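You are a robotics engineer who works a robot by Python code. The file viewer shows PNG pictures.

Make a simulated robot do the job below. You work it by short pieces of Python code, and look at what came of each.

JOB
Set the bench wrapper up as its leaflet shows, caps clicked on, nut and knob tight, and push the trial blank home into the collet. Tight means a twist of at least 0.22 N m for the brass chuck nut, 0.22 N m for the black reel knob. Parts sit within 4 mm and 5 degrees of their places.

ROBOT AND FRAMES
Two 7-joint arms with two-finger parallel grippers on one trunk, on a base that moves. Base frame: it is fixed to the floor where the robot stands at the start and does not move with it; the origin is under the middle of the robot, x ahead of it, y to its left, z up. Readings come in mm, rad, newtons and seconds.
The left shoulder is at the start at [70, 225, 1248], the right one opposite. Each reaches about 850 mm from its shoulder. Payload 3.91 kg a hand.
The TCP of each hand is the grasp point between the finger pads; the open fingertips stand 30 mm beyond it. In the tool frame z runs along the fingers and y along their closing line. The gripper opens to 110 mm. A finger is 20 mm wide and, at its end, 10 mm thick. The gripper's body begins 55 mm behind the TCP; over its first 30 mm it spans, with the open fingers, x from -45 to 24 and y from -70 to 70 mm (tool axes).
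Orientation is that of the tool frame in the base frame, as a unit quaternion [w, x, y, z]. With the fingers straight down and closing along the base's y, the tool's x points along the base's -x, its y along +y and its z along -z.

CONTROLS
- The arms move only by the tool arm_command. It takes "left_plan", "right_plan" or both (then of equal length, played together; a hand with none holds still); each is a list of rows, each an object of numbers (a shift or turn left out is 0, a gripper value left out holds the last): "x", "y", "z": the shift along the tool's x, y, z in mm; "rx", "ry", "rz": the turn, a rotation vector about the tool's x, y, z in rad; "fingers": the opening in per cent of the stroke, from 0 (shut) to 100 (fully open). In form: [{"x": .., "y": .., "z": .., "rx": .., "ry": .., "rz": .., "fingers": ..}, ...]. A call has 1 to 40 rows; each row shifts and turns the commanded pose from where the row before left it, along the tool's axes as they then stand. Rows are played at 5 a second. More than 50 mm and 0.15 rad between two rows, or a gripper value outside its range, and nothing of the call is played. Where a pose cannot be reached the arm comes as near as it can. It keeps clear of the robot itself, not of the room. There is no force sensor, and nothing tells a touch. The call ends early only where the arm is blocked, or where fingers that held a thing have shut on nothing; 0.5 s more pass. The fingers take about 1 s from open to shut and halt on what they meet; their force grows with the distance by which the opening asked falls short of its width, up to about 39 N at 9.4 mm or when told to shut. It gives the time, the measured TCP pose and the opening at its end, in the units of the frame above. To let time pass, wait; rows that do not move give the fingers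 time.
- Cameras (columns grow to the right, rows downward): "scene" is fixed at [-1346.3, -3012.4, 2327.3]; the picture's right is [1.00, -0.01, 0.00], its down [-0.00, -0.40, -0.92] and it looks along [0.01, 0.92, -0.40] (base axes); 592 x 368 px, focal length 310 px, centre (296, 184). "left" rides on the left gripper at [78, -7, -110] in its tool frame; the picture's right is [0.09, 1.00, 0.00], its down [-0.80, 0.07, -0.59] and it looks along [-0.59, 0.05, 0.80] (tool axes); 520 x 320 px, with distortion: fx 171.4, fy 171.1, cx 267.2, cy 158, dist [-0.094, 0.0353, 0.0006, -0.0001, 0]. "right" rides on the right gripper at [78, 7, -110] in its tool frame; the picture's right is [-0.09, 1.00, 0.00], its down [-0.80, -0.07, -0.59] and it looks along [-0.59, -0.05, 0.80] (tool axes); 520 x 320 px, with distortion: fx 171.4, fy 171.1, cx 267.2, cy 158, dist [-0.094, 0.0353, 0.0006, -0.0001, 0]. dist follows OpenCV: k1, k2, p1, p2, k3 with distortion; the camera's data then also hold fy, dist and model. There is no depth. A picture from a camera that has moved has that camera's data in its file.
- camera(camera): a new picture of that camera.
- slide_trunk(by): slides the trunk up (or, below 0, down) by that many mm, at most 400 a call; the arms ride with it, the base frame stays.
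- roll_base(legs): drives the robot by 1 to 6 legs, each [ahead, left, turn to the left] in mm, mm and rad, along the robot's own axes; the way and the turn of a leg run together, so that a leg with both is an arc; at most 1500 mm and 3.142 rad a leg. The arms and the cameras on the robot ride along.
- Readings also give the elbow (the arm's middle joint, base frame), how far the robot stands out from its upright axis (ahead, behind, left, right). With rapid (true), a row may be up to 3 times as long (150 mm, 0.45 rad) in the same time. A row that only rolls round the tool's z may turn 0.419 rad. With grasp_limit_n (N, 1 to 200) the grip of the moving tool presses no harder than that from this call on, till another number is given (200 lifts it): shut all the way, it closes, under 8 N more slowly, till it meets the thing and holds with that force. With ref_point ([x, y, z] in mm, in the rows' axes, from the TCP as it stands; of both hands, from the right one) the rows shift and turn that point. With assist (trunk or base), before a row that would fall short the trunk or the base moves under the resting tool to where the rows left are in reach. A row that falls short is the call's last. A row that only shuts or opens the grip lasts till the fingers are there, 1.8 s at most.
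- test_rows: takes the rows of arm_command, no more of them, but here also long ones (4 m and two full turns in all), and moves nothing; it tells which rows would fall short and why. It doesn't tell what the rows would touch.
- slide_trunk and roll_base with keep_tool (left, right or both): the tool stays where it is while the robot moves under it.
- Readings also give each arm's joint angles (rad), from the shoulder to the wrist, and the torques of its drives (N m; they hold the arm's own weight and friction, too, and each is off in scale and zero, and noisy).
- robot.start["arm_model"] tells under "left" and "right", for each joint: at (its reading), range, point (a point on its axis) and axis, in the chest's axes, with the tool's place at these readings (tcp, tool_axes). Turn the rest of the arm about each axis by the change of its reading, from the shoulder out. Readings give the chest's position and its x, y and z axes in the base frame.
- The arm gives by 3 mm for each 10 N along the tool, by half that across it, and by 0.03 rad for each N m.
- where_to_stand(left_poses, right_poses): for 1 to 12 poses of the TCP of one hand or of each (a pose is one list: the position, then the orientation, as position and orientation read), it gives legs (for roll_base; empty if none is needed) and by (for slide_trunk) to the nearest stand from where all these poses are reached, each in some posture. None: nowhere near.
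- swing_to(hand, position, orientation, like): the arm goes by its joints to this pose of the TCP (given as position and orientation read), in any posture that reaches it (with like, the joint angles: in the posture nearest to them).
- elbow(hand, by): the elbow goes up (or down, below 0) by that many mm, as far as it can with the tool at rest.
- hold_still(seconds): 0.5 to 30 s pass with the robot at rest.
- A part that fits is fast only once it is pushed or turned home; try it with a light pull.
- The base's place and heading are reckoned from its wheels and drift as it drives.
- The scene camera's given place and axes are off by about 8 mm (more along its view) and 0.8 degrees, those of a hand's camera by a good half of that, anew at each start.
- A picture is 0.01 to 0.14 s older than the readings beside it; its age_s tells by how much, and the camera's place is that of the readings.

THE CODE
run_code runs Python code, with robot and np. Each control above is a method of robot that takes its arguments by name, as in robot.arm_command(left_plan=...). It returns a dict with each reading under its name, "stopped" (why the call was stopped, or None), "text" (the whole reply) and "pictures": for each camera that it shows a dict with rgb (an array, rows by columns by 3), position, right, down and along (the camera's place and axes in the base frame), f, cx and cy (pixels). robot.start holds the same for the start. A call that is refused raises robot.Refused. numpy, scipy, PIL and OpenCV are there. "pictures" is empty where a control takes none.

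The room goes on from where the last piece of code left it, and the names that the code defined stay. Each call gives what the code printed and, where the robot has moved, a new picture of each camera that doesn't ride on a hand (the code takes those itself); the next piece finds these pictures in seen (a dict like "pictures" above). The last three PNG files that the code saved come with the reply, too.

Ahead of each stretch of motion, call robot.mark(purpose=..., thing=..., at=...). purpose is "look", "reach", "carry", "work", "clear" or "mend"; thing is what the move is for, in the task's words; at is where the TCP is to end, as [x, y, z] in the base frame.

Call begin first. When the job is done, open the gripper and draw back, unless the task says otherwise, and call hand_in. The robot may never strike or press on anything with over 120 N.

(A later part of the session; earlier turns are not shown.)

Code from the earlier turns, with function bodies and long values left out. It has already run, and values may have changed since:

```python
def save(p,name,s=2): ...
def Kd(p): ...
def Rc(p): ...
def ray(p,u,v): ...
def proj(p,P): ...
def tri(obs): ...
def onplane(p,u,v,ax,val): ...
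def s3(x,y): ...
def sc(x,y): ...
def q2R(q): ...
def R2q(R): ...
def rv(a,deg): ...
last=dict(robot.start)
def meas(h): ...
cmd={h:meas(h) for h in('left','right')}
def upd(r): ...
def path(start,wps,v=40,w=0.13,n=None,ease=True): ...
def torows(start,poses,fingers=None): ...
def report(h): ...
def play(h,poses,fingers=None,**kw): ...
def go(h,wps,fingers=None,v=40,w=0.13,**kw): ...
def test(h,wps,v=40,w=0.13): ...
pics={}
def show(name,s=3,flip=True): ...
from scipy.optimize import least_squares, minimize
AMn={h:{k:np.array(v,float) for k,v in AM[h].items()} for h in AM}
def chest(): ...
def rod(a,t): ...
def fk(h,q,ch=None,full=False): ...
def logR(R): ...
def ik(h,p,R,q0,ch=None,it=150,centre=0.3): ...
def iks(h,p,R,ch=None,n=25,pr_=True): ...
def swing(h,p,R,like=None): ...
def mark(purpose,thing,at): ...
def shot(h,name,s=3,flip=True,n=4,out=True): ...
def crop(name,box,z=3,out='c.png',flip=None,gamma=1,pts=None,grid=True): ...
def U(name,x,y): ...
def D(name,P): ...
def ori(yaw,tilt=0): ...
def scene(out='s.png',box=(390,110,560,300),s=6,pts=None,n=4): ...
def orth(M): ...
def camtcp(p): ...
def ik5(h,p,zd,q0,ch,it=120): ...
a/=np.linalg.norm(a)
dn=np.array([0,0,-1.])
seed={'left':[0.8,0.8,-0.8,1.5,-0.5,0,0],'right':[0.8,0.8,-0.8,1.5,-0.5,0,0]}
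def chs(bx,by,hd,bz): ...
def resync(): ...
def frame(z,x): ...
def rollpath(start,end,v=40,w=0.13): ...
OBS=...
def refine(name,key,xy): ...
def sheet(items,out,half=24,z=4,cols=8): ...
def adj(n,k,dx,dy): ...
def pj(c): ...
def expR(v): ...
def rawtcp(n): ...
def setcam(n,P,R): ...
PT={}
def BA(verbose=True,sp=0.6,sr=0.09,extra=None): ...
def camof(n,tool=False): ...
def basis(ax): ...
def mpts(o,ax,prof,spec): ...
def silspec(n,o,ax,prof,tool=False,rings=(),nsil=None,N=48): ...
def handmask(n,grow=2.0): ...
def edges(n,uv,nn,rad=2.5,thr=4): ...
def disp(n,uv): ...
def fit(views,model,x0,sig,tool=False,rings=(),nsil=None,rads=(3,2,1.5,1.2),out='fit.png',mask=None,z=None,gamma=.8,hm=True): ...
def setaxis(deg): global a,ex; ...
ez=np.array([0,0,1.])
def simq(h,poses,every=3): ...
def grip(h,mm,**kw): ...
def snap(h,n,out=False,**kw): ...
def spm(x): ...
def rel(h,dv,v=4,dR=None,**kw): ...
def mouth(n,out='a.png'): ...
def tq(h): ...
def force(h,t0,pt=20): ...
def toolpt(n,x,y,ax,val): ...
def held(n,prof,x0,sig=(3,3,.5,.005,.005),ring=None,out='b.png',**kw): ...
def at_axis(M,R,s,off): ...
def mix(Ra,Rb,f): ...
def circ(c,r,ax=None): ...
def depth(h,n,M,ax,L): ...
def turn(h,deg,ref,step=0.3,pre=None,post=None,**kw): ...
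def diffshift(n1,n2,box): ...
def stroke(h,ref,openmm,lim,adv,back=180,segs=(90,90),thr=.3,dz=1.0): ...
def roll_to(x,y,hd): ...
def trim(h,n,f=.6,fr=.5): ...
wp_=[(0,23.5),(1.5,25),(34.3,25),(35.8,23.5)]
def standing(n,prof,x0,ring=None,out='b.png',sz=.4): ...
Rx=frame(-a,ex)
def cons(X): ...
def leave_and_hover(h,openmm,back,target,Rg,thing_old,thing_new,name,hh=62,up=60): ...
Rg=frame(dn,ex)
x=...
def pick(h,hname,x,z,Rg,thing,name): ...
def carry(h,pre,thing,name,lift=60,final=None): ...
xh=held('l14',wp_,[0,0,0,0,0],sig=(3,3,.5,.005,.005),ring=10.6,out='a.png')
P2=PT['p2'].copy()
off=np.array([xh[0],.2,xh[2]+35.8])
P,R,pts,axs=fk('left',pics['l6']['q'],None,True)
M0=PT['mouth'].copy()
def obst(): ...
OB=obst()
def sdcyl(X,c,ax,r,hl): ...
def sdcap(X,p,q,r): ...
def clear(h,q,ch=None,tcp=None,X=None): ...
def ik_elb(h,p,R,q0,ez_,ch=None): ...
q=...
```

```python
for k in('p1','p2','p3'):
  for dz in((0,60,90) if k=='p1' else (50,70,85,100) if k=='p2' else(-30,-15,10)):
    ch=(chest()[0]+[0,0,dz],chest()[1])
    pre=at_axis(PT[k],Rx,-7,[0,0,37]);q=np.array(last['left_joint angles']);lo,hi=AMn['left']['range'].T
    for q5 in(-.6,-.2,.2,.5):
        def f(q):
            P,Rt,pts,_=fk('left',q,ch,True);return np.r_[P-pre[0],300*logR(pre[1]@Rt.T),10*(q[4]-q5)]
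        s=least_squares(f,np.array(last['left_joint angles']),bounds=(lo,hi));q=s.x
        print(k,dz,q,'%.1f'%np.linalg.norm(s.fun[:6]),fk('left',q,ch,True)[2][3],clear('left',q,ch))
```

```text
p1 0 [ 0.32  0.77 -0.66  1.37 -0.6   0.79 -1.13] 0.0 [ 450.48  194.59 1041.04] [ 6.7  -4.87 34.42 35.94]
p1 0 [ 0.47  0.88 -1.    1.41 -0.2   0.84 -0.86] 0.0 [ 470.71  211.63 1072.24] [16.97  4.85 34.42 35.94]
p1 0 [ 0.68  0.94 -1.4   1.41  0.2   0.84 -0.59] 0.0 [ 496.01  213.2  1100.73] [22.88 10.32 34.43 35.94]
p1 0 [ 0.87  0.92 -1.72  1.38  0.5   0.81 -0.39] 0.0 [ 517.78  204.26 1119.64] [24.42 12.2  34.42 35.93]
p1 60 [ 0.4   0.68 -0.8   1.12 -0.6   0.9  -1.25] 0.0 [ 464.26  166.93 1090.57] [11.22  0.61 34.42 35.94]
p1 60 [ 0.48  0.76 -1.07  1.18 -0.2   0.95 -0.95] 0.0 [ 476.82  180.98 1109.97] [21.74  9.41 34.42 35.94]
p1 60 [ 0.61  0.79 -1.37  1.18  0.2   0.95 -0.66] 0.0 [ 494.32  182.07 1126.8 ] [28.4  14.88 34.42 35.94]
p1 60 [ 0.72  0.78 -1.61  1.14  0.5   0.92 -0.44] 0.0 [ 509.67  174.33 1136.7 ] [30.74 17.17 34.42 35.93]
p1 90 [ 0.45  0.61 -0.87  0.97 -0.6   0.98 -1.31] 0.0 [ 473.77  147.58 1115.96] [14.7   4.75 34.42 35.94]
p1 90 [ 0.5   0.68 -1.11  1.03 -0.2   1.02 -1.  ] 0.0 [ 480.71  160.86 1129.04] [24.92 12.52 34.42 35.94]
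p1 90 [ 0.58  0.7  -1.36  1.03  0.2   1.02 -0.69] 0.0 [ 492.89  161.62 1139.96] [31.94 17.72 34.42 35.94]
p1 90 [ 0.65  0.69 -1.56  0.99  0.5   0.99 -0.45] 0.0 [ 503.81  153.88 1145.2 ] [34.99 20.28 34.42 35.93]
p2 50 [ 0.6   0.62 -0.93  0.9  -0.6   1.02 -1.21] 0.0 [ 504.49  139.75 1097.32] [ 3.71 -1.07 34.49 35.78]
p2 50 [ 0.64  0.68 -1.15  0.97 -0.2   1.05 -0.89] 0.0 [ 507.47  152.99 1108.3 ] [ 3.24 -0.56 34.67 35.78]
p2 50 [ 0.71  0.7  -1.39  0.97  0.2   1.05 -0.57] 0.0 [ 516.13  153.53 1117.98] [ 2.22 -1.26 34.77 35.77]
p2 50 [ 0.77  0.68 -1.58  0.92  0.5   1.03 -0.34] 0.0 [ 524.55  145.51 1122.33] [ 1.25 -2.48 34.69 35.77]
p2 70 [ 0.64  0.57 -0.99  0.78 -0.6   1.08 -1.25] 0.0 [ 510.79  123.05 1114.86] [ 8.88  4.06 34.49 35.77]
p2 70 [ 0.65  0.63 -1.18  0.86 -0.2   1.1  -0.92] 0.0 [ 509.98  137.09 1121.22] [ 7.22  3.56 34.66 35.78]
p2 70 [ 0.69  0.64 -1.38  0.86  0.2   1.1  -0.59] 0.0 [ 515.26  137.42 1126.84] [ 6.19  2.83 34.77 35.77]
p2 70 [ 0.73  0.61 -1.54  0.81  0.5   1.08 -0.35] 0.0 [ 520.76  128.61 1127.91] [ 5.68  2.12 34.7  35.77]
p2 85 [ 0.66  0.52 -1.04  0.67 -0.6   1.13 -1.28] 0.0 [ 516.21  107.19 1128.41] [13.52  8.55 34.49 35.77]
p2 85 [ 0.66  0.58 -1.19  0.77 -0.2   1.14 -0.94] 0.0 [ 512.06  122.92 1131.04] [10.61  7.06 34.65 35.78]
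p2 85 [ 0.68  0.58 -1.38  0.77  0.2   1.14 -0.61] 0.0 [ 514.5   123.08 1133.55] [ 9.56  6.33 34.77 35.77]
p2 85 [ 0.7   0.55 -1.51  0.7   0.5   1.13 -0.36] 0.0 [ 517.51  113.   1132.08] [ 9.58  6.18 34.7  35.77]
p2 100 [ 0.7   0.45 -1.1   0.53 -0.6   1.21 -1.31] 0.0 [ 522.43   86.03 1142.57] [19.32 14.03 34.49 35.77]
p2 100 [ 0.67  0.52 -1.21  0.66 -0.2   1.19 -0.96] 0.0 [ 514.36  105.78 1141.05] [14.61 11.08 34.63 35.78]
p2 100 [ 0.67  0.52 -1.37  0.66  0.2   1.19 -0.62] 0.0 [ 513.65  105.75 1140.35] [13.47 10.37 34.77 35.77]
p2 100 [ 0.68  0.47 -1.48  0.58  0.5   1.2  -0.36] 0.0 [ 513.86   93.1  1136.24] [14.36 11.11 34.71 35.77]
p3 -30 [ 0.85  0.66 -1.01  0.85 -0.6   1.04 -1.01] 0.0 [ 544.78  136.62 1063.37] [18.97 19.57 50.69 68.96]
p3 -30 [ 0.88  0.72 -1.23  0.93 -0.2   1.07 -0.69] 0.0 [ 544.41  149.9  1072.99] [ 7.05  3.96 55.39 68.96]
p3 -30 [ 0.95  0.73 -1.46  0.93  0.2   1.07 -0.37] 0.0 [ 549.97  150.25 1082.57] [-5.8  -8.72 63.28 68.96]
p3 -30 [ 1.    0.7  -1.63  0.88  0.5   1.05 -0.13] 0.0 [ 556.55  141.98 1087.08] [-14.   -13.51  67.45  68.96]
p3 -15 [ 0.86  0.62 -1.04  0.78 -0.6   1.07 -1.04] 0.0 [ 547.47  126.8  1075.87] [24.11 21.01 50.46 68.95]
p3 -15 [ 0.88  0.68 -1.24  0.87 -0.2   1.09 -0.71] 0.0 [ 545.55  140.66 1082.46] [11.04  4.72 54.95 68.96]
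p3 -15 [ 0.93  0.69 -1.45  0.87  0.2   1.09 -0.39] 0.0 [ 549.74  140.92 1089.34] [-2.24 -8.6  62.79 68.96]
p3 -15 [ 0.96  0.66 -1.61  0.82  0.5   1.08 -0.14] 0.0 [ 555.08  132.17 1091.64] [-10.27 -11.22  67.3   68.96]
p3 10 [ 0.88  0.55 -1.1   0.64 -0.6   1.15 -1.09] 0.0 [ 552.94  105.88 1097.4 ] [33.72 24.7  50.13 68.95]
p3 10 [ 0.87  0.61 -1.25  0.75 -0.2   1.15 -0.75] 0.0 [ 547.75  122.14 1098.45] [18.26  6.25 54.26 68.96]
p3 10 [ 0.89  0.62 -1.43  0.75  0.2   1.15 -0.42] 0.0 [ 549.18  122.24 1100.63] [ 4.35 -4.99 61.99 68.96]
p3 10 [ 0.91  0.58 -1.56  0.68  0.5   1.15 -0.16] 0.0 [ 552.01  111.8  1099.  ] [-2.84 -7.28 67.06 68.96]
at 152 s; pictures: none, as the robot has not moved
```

```python
def clr_at(pre,ch,q5s=(-.4,.1,.6)):
    out=[];lo,hi=AMn['left']['range'].T
    for q5 in q5s:
        def f(q):
            P,Rt,pts,_=fk('left',q,ch,True);return np.r_[P-pre[0],300*logR(pre[1]@Rt.T),10*(q[4]-q5)]
        s=least_squares(f,np.array([.8,.8,-1.5,1.2,.3,.9,-.4]),bounds=(lo,hi));out.append(clear('left',s.x,ch).min() if np.linalg.norm(s.fun[:6])<1 else -99)
    return np.round(out),'q4 %.2f'%s.x[3]
for bx,by,hd in[(140,-260,-36),(150,-230,-42),(165,-210,-45),(130,-300,-32),(130,-290,-42)]:
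    ch=chs(bx,by,hd,1248);print(bx,by,hd,'leg %.0f'%np.hypot(430-bx,-360-by),'sh',fk('left',np.zeros(7),ch,True)[2][1][:2])
    print('  ',[clr_at(at_axis(PT[k],Rx,-10,[0,0,37]),ch) for k in('p1','p2','p3')])
    print('  ',np.array([ik5('left',PT[k]+[0,0,z],dn,seed['left'],ch)[1] for k,z in(('orange',0),('orange',60),('cap1',25),('cap1',80),('cap2',80),('cap3',80),('knob',20),('knob',70),('flange',20))]))
```

```text
140 -260 -36 leg 307 sh [ 326.79 -116.11]
   [(array([15., 21., 24.]), 'q4 1.35'), (array([9., 9., 8.]), 'q4 1.12'), (array([22., 11., 12.]), 'q4 0.69')]
   [ 0.38  0.35  0.12 -0.05  0.1   0.04  0.24  0.13  0.68]
150 -230 -42 leg 309 sh [ 350.81 -106.42]
   [(array([12., 18., 21.]), 'q4 1.45'), (array([5., 5., 3.]), 'q4 1.24'), (array([18.,  3., -0.]), 'q4 0.90')]
   [ 0.37  0.34  0.07 -0.23  0.03 -0.03  0.18  0.06  0.48]
165 -210 -45 leg 305 sh [372.  -97.1]
   [(array([ 9., 15., 18.]), 'q4 1.53'), (array([ 1.,  1., -2.]), 'q4 1.34'), (array([16., -1., -6.]), 'q4 1.04')]
   [ 0.37  0.34  0.03 -0.4  -0.06 -0.1   0.13  0.01  0.45]
130 -300 -32 leg 306 sh [ 306.3  -143.43]
   [(array([20., 25., 29.]), 'q4 1.23'), (array([17., 17., 17.]), 'q4 0.96'), (array([34., 27., 37.]), 'q4 0.31')]
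   [0.37 0.34 0.19 0.07 0.17 0.08 0.33 0.23 0.78]
130 -290 -42 leg 308 sh [ 330.81 -166.42]
   [(array([21., 26., 30.]), 'q4 1.29'), (array([18., 18., 18.]), 'q4 1.05'), (array([31., 24., 29.]), 'q4 0.58')]
   [0.35 0.29 0.18 0.05 0.11 0.   0.33 0.23 0.07]
at 152 s; pictures: none, as the robot has not moved
```

```python
print('pallet',onplane(*U('r4',475,508),2,0),onplane(*U('l7',1350,635),2,0),onplane(*U('l7',1555,710),2,60),onplane(*U('l7',1150,480),2,0))
def roll_to(x,y,hd,**kw):
    bx,by,h0=last['robot x, y, heading'];t=np.radians(hd)-h0
    d=np.array([[np.cos(h0),np.sin(h0)],[-np.sin(h0),np.cos(h0)]])@[x-bx,y-by]
    V=np.array([[np.sin(t)/t,-(1-np.cos(t))/t],[(1-np.cos(t))/t,np.sin(t)/t]]) if abs(t)>1e-4 else np.eye(2)
    l=np.linalg.solve(V,d);r=robot.roll_base(legs=[[float(l[0]),float(l[1]),float(t)]],**kw);upd(r);resync();print(r['text'])
pp=[onplane(*U('r4',475,508),2,0),onplane(*U('l7',1350,635),2,0),onplane(*U('l7',1555,710),2,60)]
if min(np.hypot(q[0]-130,q[1]+300) for q in pp)>450:
    mark('mend','second white roller',cmd['left'][0])
    roll_to(128,-300,-37,keep_tool='left');cur_stand=3
    snap('left','l16',out=True);snap('right','r37',out=True);cmd['left']=rawtcp('l16')
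    print(clear('left',last['left_joint angles'],tcp=cmd['left'][0]))
```

```text
pallet [  -71.72 -1088.58     0.  ] [-785.63 -139.61    0.  ] [-932.99  -15.38   60.  ] [-509.84 -525.9    -0.  ]
time_s: 158.7
left_position: [749.5, -157.8, 936.7]
left_orientation: [0.664, 0.747, 0.021, 0.017]
left_opening: 49.2
left_joint angles: [0.501, 1.422, -1.539, 1.225, 1.082, 1.019, 0.133]
left_joint torques: [8.67, 13.88, 6.64, -1.37, 1.98, -0.14, 0.05]
left_elbow: [514.9, 86.3, 1191.2]
right_position: [247.8, -777.7, 1079.8]
right_orientation: [-0.303, 0.748, 0.027, 0.59]
right_opening: 63.4
right_joint angles: [0.946, 1.965, -1.611, 2.018, 0.33, 1.054, -1.445]
right_joint torques: [4.06, 10.83, 7.89, 0.31, 1.49, 0.3, -0.04]
right_elbow: [-160.2, -698.1, 1304.7]
trunk travel left (down, up): [-743.0, 197.0]
robot x, y, heading: [138.1, -289.5, -0.605]
stands out: [460.0, 265.0, 659.0, 567.0]
chest position: [138.4, -286.7, 1247.2]
chest axes: [[0.8234, -0.5675, -0.0015], [0.5675, 0.8234, 0.0003], [0.0011, -0.0011, 1.0]]
stopped in leg 1: the robot was blocked; the commanded pose is now the measured one
l16 tcp [ 749.82 -158.06  936.54] off [ 0.32 -0.26 -0.16] [ 0.02 -0.03  0.05]
r37 tcp [ 248.12 -777.34 1080.14] off [0.32 0.36 0.34] [-0.07 -0.   -0.  ]
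[13.84 -3.06  7.03 16.16]
at 159 s; pictures: scene, l16.png, r37.png
```

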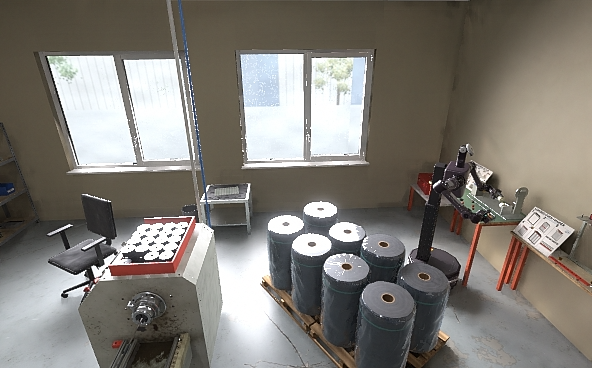

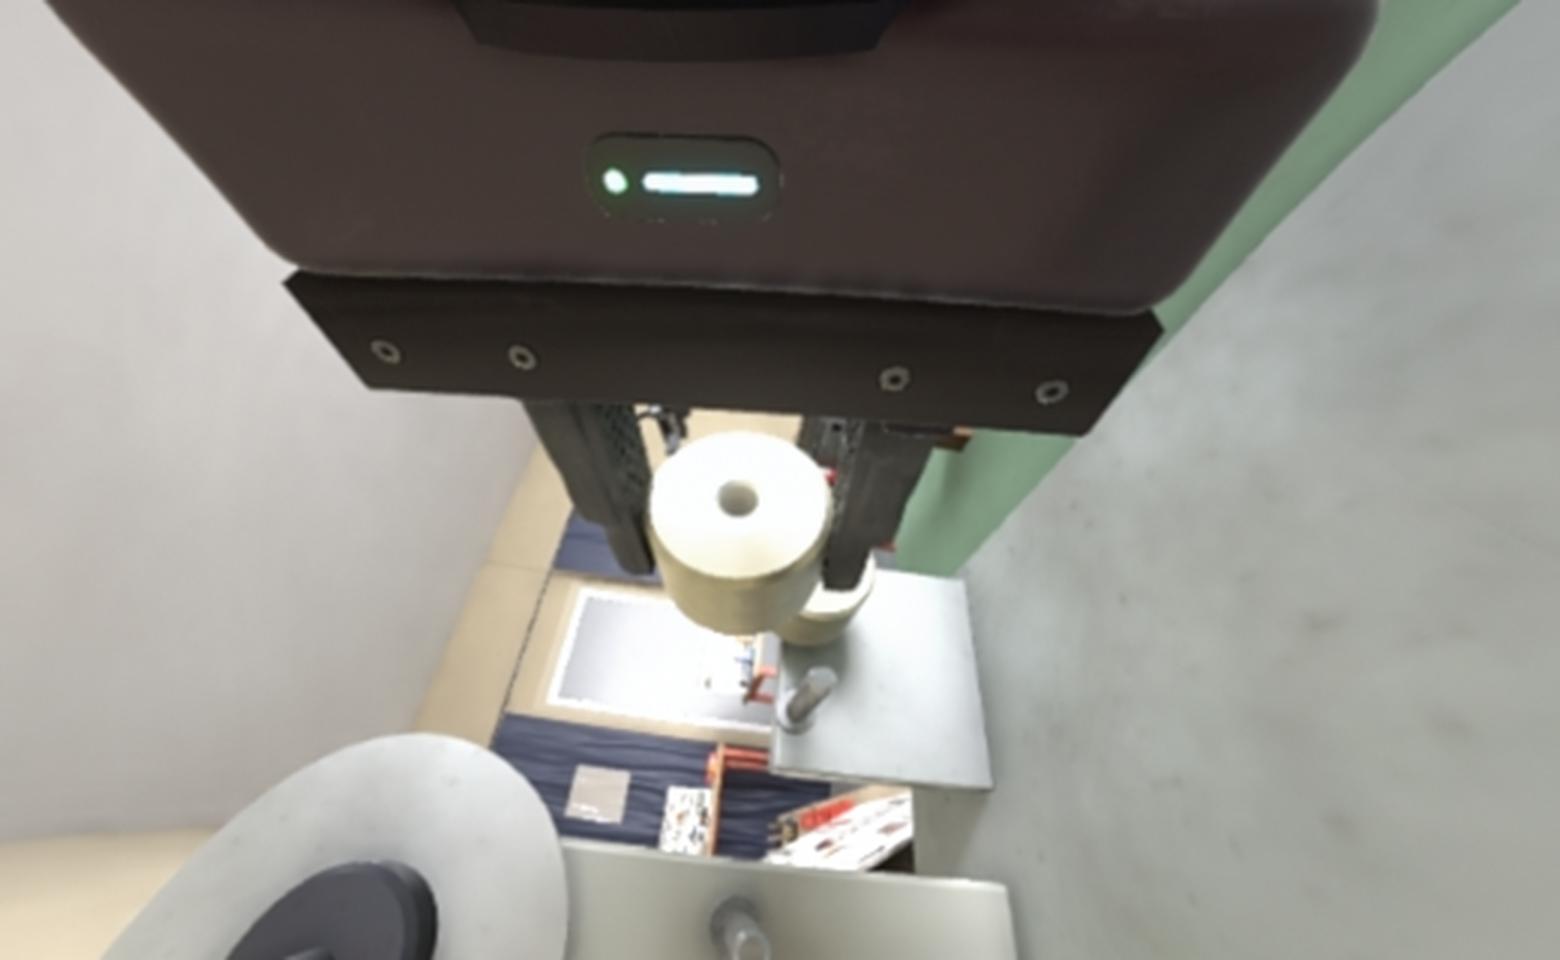

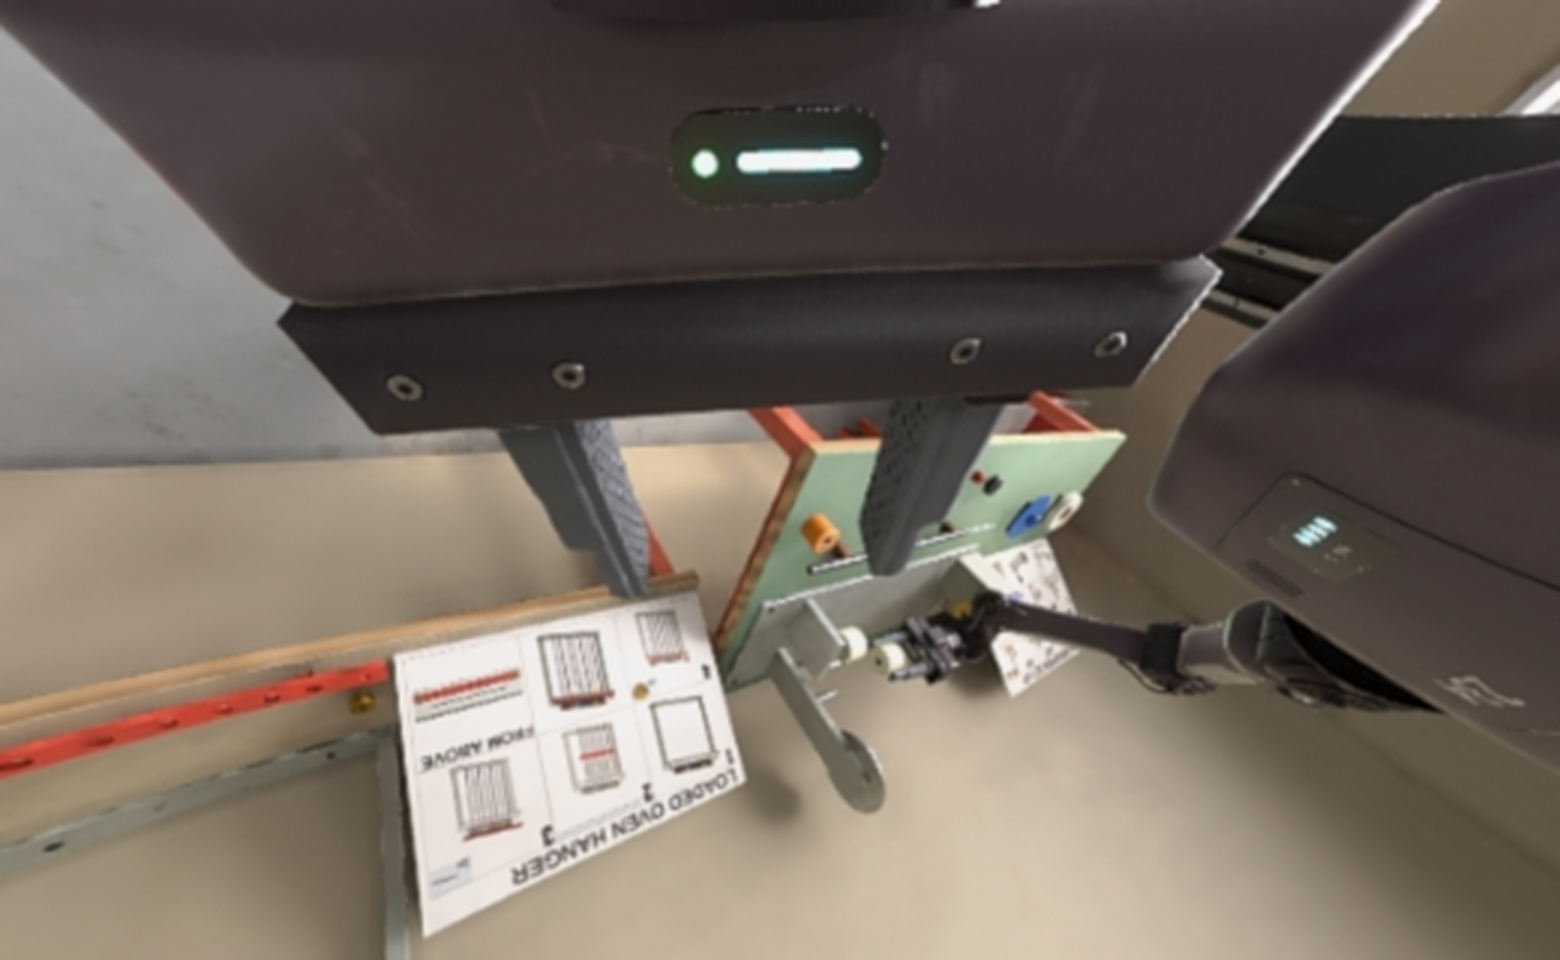

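```python
OBS['l15']={'p2':(825,681,.3),'b3':(966,583),'b4':(995,793)}
crop('l16',(700,640,900,960),4,'a.png',gamma=1.5,pts=[PT[k] for k in('p1','p2','p3','b3','b4')])
def solve5(p,R,q5,ch=None,q0=None):
    lo,hi=AMn['left']['range'].T
    def f(q):
        P,Rt,pts,_=fk('left',q,ch,True);return np.r_[P-p,300*logR(R@Rt.T),10*(q[4]-q5)]
    s=least_squares(f,np.clip(last['left_joint angles'] if q0 is None else q0,lo+.01,hi-.01),bounds=(lo,hi));return s.x
p,R=cmd['left']
for q5 in(1.08,.8,.5,.2,-.1,-.4):
    q=solve5(p,R,q5);print(q,fk('left',q,None,True)[2][3:5].ravel(),clear('left',q))
pre=at_axis(P2,Rx,-7,off)
for q5 in(1.08,.7,.3,0):
    print(q5,np.array([clear('left',solve5(*pp,q5)).min() for pp in path(cmd['left'],[(pre[0]+25*ez-12*ex,mix(R,Rx,.2)),pre],v=8,ease=False)]))
```

```text
[ 0.55  1.42 -1.59  1.22  1.08  1.02  0.14] [ 515.76   84.56 1192.16  674.3    67.11  955.08] [13.77 -3.74  7.02 16.56]
[-0.07  1.43 -0.84  1.3   0.8   1.09 -0.06] [ 496.81   99.24 1189.97  671.43   60.61  967.12] [24.84  5.8   7.4  16.56]
[-0.47  1.39 -0.3   1.35  0.5   1.13 -0.27] [ 479.73  109.69 1184.7   672.61   56.08  980.81] [34.59 15.17  7.13 16.55]
[-0.61  1.33 -0.05  1.38  0.2   1.15 -0.48] [ 466.08  115.59 1175.96  677.39   53.37  993.95] [42.47 22.3   7.44 16.55]
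[-0.61  1.27  0.08  1.38 -0.1   1.16 -0.69] [ 456.23  117.29 1163.78  685.19   52.21 1005.69] [48.82 28.14  7.93 16.54]
[-0.55  1.21  0.15  1.36 -0.4   1.14 -0.89] [ 450.49  114.8  1148.5   695.56   52.61 1015.38] [53.17 32.32  9.08 16.54]
1.08 [-8.02 -8.27 -6.55 -2.74  1.4   5.68 10.14 14.74]
0.7 [ 3.59  2.5   4.74  8.58 10.45 11.98 13.5  15.04]
0.3 [13.12 12.5  13.46 16.32 16.29 15.95 15.66 15.49]
0 [13.64 18.84 18.74 20.71 19.35 18.   16.77 15.74]
at 159 s; pictures: a.png
```

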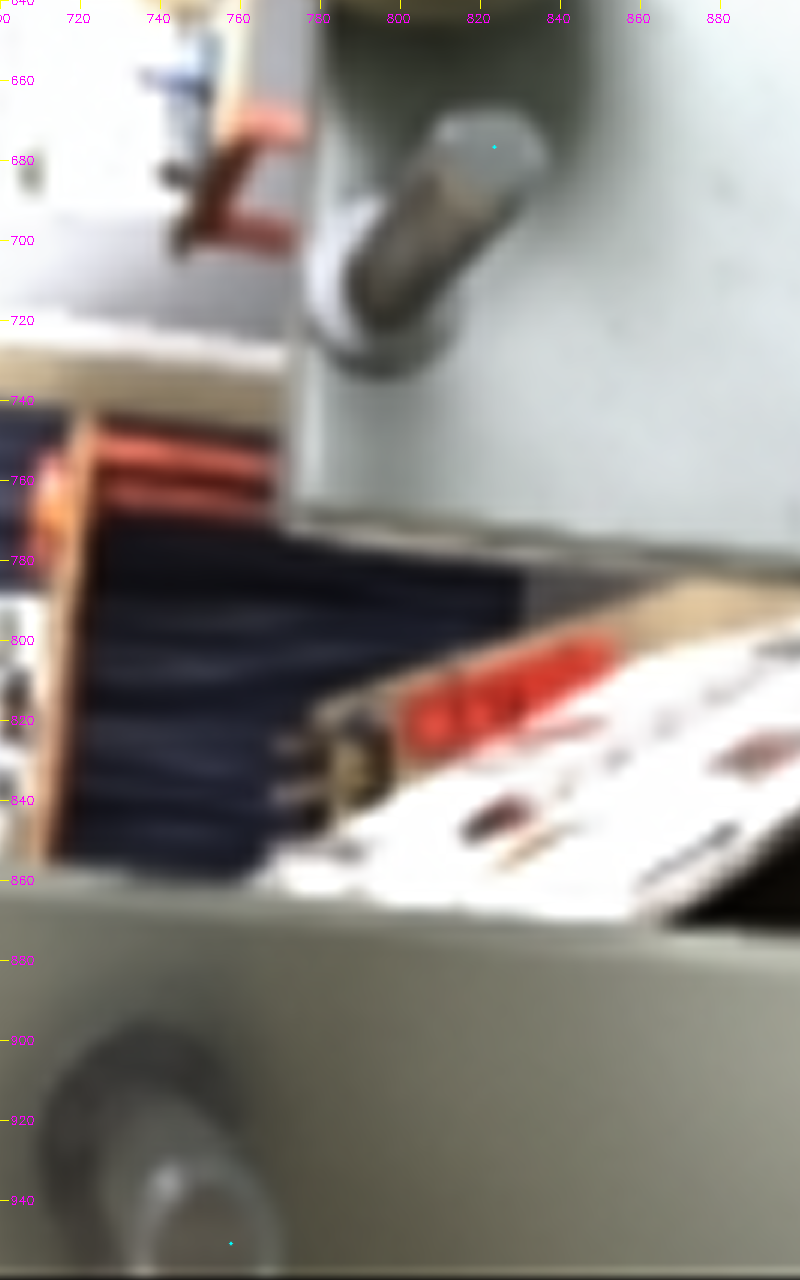

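```python
OBS['l16']={'p2':(823.5,677.5,.3),'b3':(962,579),'b4':(991,788),'p3':(752.5,949,.5)}
OBS['r37']={'orange':(827,541),'tc':(815,452),'tc2':(1126,436),'bl_r':(807,570),'s2':(771,610),'p3':(837,694,.7)}
s=BA(False,extra=cons);print([PT[k] for k in('p1','p2','p3','mouth')]);print(pics['l16']['est'][0]-rawtcp('l16')[0])
M0=PT['mouth'].copy();OB=obst();P2=PT['p2'].copy()
xh=held('l16',wp_,[-1.5,0,1.2,0,0],sig=(3,3,.5,.005,.005),out='a.png');off=np.array([xh[0],.2,xh[2]+35.8])
p,R=cmd['left'];pre=at_axis(P2,Rx,-7,off)
w1=p-a*((p-pre[0])@a-1.5)+6*ex
wp=[(w1,R),(pre[0]+14*ez-4*ex+1*a,mix(R,Rx,.3)),pre]
C=np.array([[clear('left',solve5(*pp,q5),tcp=pp[0]).min() for pp in path(cmd['left'],wp,v=8,ease=False)] for q5 in(1.25,1.08,.7)]);print(C)
r=test('left',wp)
if C[1:,1:].min()>3 and 'every row' in r['text']:
    mark('carry','second white roller',pre[0]-59*a);go('left',wp,v=12);snap('left','l17',out=True)
    P,R=pics['l17']['est'];print('pin in tool',R.T@(P2-P),off,clear('left',last['left_joint angles'],tcp=P))
    crop('l17',(560,420,1000,920),2,'b.png',gamma=1.5,pts=[PT[k] for k in('p1','p2','p3','b3','b4')]);
```

```text
cost 159.76168336168786 n 267
L [-3.81 -4.28  0.94  0.17  0.14 -0.21] [0.47 0.36 0.51 0.07 0.1  0.08]
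R [-5.56 -0.4   3.03 -0.17  0.18  0.18] [0.35 0.27 0.48 0.06 0.07 0.06] fing [ 0.44 -1.87]
stands [-0.16 -1.54  0.02  1.6  -0.86  0.08 -0.16 -0.43  0.09]
[array([ 722.91, -226.94,  898.1 ]), array([ 775.63, -223.73,  898.15]), array([ 850.73, -218.49,  915.36]), array([729.96,  96.57, 915.25])]
[-0.12  0.02 -0.34]
fit [-2.13  0.53  1.77 -0.    0.  ] sd [0.31 0.21 0.43 0.01 0.01] rms px 0.18
[[-10.81 -11.54 -11.11 -12.97 -12.56  -9.79  -6.05   4.66  15.19]
 [ -5.23  -5.92  -3.31  -5.3   -4.86  -2.86  -0.37   7.39  14.8 ]
 [  6.93   7.24   9.87   7.58   6.94   7.23   7.91  11.66  14.92]]
every row is in reach
at 159 s; pictures: scene, a.png
```

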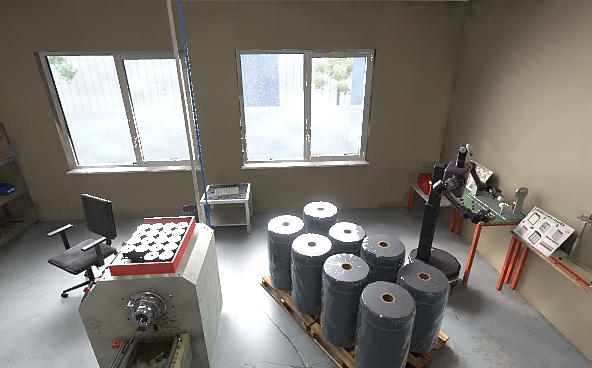

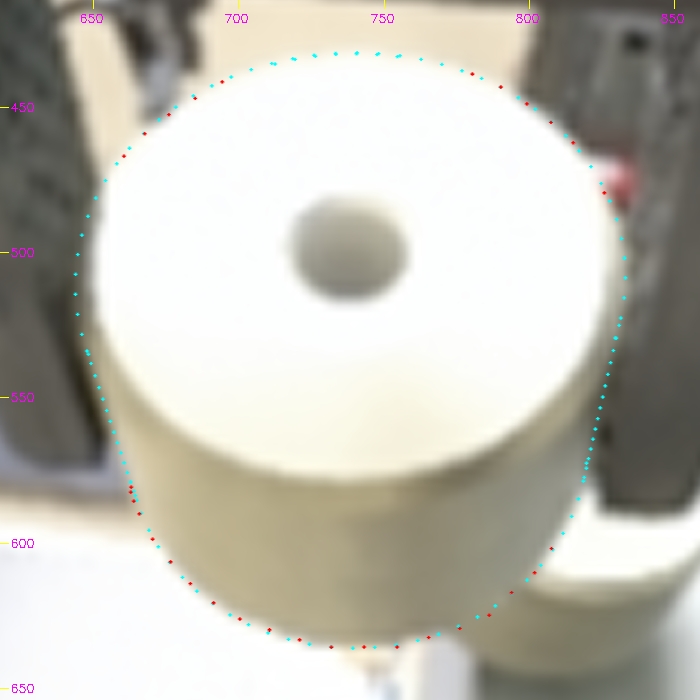

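```python
def simclr(h,poses,centre=0,q0=None,ch=None,X=None):
    q=np.array(last[h+'_joint angles'] if q0 is None else q0);out=[];Q=[]
    for p,R in poses:
        q=ik(h,p,R,q,ch,it=14,centre=centre)[0];out.append(clear(h,q,ch,tcp=p,X=X).min());Q.append(q)
    return np.round(out),np.array(Q)
p,R=cmd['left'];d_a=(p-pre[0])@a
cands={'A':wp,'B':[(p-a*(d_a-2)-14*ex+2*ez,R),(pre[0]-36*ex+4*ez+1*a,Rx),pre],'C':[(p-a*(d_a-2)-8*ex+4*ez,R),(pre[0]-25*ex+8*ez+1*a,Rx),pre]}
for k,w in cands.items():
    pp=path(cmd['left'],w,v=8,ease=False);c,Q=simclr('left',pp);print(k,c,Q[:,4])
    for q5 in(1.2,1.0,.7):print('   ',q5,np.round([clear('left',solve5(*x,q5),tcp=x[0]).min() for x in pp]))
```

```text
A [-3. -3.  1. -2. -3. -2. -1.  6. 15.] [1.02 0.99 0.95 0.99 1.03 1.07 1.1  1.19 1.23]
    1.2 [ -9. -10.  -9. -11. -10.  -7.  -4.   6.  15.]
    1.0 [-3. -3. -1. -2. -2. -0.  2.  8. 15.]
    0.7 [ 7.  7. 10.  8.  7.  7.  8. 12. 15.]
B [ 1.  5. 12. 11. 10. 11. 13. 16. 15. 14. 14. 14. 15.] [1.02 0.98 0.94 0.99 1.07 1.15 1.22 1.29 1.3  1.31 1.31 1.31 1.29]
    1.2 [-4. -3.  0.  1.  5.  9. 14. 18. 17. 16. 15. 14. 15.]
    1.0 [ 2.  5.  9. 10. 12. 15. 18. 20. 19. 17. 16. 15. 15.]
    0.7 [11. 15. 21. 20. 19. 20. 21. 21. 20. 18. 17. 16. 15.]
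C [ 1.  5. 10.  5.  6.  8. 11. 13. 12. 13. 15.] [1.01 0.97 0.94 1.02 1.11 1.19 1.26 1.3  1.3  1.3  1.29]
    1.2 [-5. -4. -2. -2.  2.  7. 12. 14. 14. 14. 15.]
    1.0 [ 1.  3.  7.  6.  9. 12. 15. 16. 15. 15. 15.]
    0.7 [11. 15. 19. 15. 16. 17. 18. 18. 16. 15. 15.]
at 159 s; pictures: none, as the robot has not moved
```

```python
wp=cands['B'];r=test('left',wp)
if 'every row' in r['text']:
    mark('carry','second white roller',pre[0]-59*a);go('left',wp,v=14);snap('left','l17')
    P,R=pics['l17']['est'];print('pin in tool',R.T@(P2-P),off,clear('left',last['left_joint angles'],tcp=P))
    crop('l17',(600,480,1000,900),3,'b.png',gamma=1.5,pts=[PT[k] for k in('p1','p2','p3','b3','b4')]);
```

```text
every row is in reach
left pos [ 776.2 -177.8  896.6] err [ 1.2   1.32 -1.35] rot err deg [0.07 0.33 0.02] open 49.2 stopped None t 161.1
   q [ 0.3   1.07 -1.13  0.81  1.19  1.23  0.31] tq [ 9.38 14.23  5.54 -0.12  1.67 -0.38  0.02]
l17 tcp [ 776.51 -178.13  896.3 ] off [ 1.51  1.   -1.65] [0.1  0.27 0.02]
pin in tool [-3.72  1.92 45.46] [-2.13  0.2  37.57] [21.84 14.89 32.97 34.92]
at 161 s; pictures: scene, b.png
```

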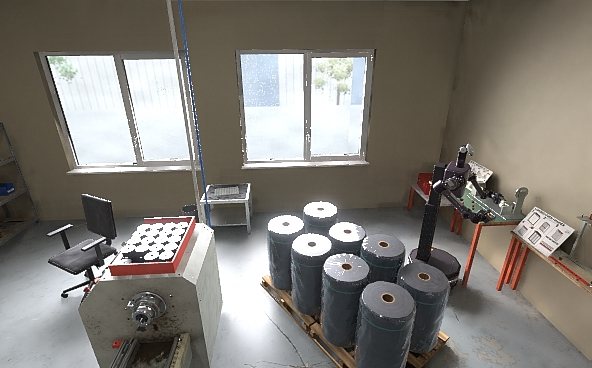

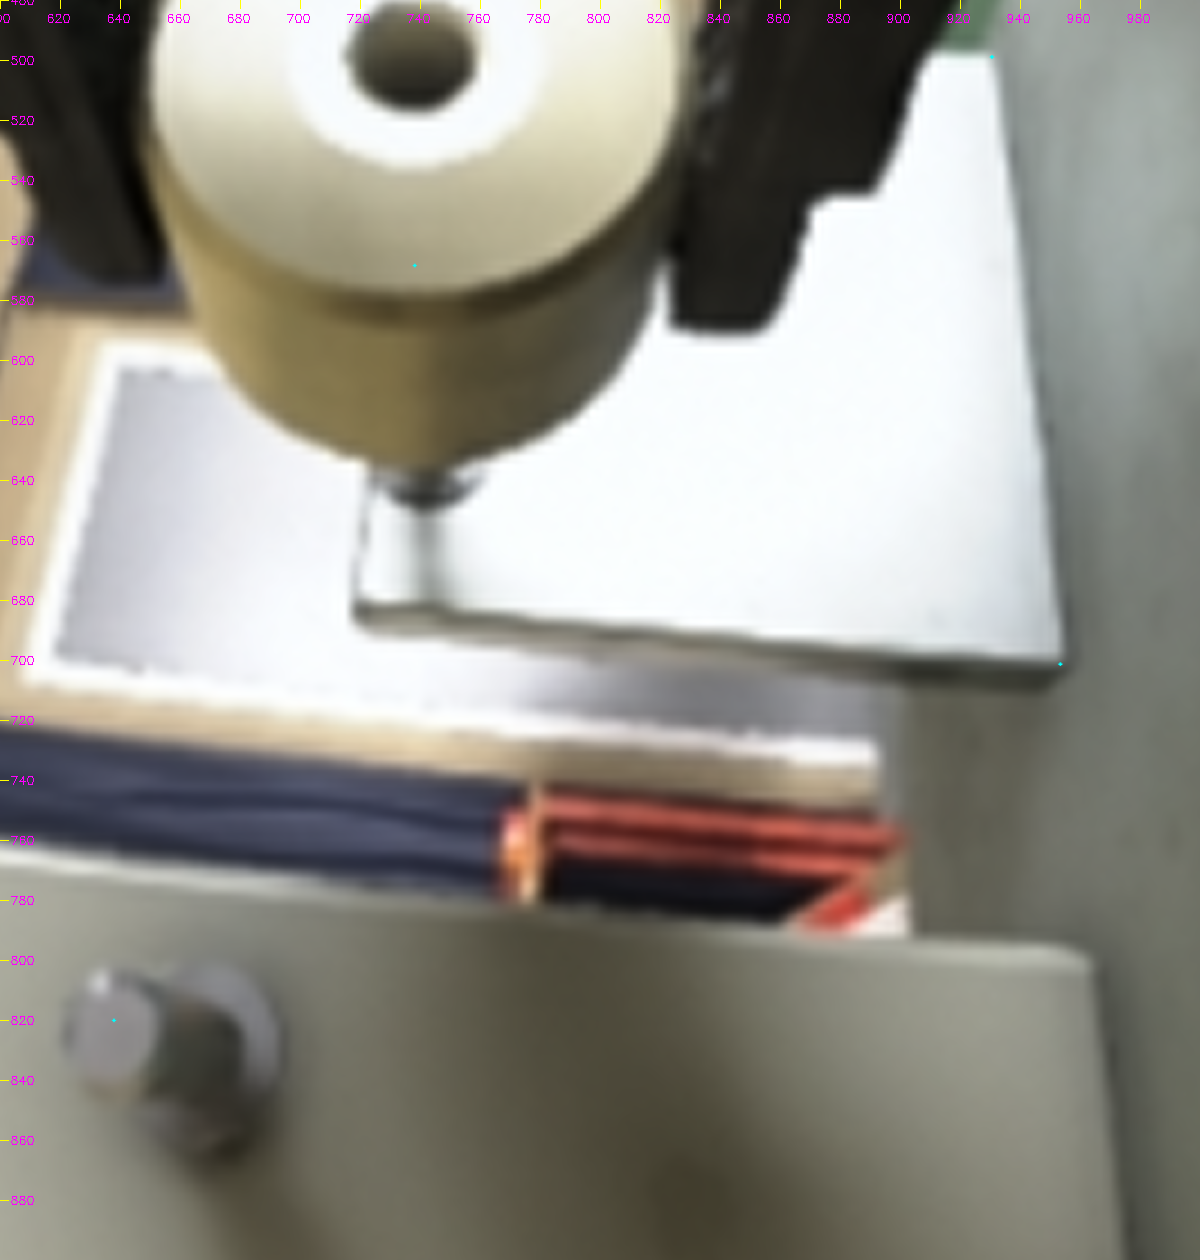

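```python
OBS['l17']={'p3':(637,824,.3),'b3':(932,498),'b4':(954.5,701)}
def slide_on(h,M,L,corr,thing,name,home,first=7,v2=8):
    t0=tq(h);p,R=cmd[h];ax=R[:,2];p1=p+R@np.array([corr[0],corr[1],0]);d0=(p1+ax*L-M)@ax
    mark('work',thing,p1+(home-d0)*ax)
    go(h,[(p1+3*ax,R),(p1+(first-d0)*ax,R)],v=4.5);F=force(h,t0)
    d=(meas(h)[0]+ax*L-M)@ax;print('   depth',d)
    if F@ax>5 and d<first-2.5:
        snap(h,name);print('RESISTS');return False
    rel(h,(home-first)*ax,v=v2);force(h,t0);snap(h,name);depth(h,name,M,ax,L);return True
slide_on('left',P2,37.3,(-1.4,1.4),'second white roller','l18',54)
crop('l18',(600,420,900,720),3,'a.png',gamma=1.5,pts=[PT['p1'],PT['p2']]);
```

```text
left pos [ 775.5 -193.   898.2] err [ 1.02  0.45 -1.15] rot err deg [0.16 0.17 0.34] open 49.2 stopped None t 162.5
   q [ 0.36  1.1  -1.25  0.89  1.17  1.14  0.26] tq [ 9.24 12.42  4.89  1.1   1.94  0.45 -0.06]
   force by hand (ex,a,z) [-4.1  -1.61  0.66] dtq7 -0.08
   depth 6.6168555537448475
left pos [ 778.9 -236.7  898.1] err [ 1.51  3.66 -1.25] rot err deg [0.16 0.09 0.26] open 49.2 stopped None t 164.2
   q [ 0.51  1.12 -1.43  0.99  1.05  1.02  0.13] tq [11.67  7.71  5.7   2.22  1.77  0.29 -0.01]
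   force by hand (ex,a,z) [-2.8  -9.68  0.09] dtq7 -0.03
l18 tcp [ 778.9  -236.25  897.56] off [ 1.51  4.11 -1.79] [0.12 0.08 0.24]
   depth 50.0 cmd depth 54.0 axis in tool [-2.45  0.56]
at 164 s; pictures: scene, a.png
```

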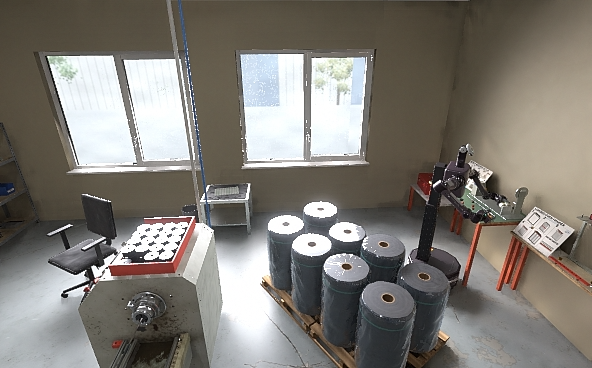

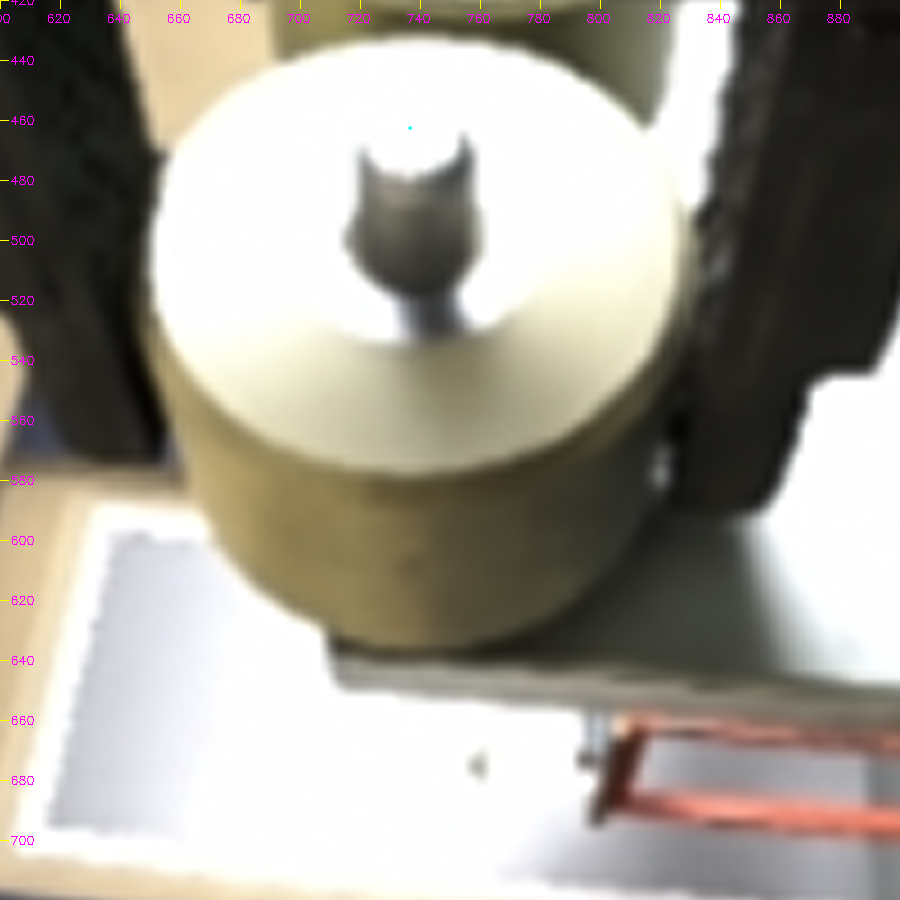

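```python
s=BA(False,extra=cons);print([PT[k] for k in('p1','p2','p3','b3','b4')])
xd=fit(['l15','l16','l10','l9'],lambda x:(x[:3],-a,[(0,x[3])]),[855,-272,1058,62],[6,3,10,6],rings=(0,),nsil=0,rads=(12,8,5,3,2),out='a.png')
o,r=ray(*U('r2',777,415));print(o+r*((xd[2]-o[2])/r[2]))
```

```text
cost 163.0170224972531 n 273
L [-3.87 -4.28  0.95  0.17  0.15 -0.22] [0.47 0.36 0.51 0.07 0.1  0.08]
R [-5.56 -0.41  3.03 -0.17  0.18  0.18] [0.35 0.27 0.48 0.06 0.07 0.06] fing [ 0.44 -1.86]
stands [ 0.16 -0.96  0.02  1.9  -0.3   0.09  0.15  0.18  0.09]
[array([ 723.2 , -226.33,  898.06]), array([ 775.91, -223.12,  898.11]), array([ 851.18, -217.91,  915.33]), array([ 704.2 , -282.4 ,  811.44]), array([ 801.71, -277.08,  811.3 ])]
fit [ 872.93 -265.56 1035.28   65.28] sd [0.61 1.2  0.6  0.54] rms px 0.50
[ 868.38 -208.35 1035.28]
at 164 s; pictures: a.png
```

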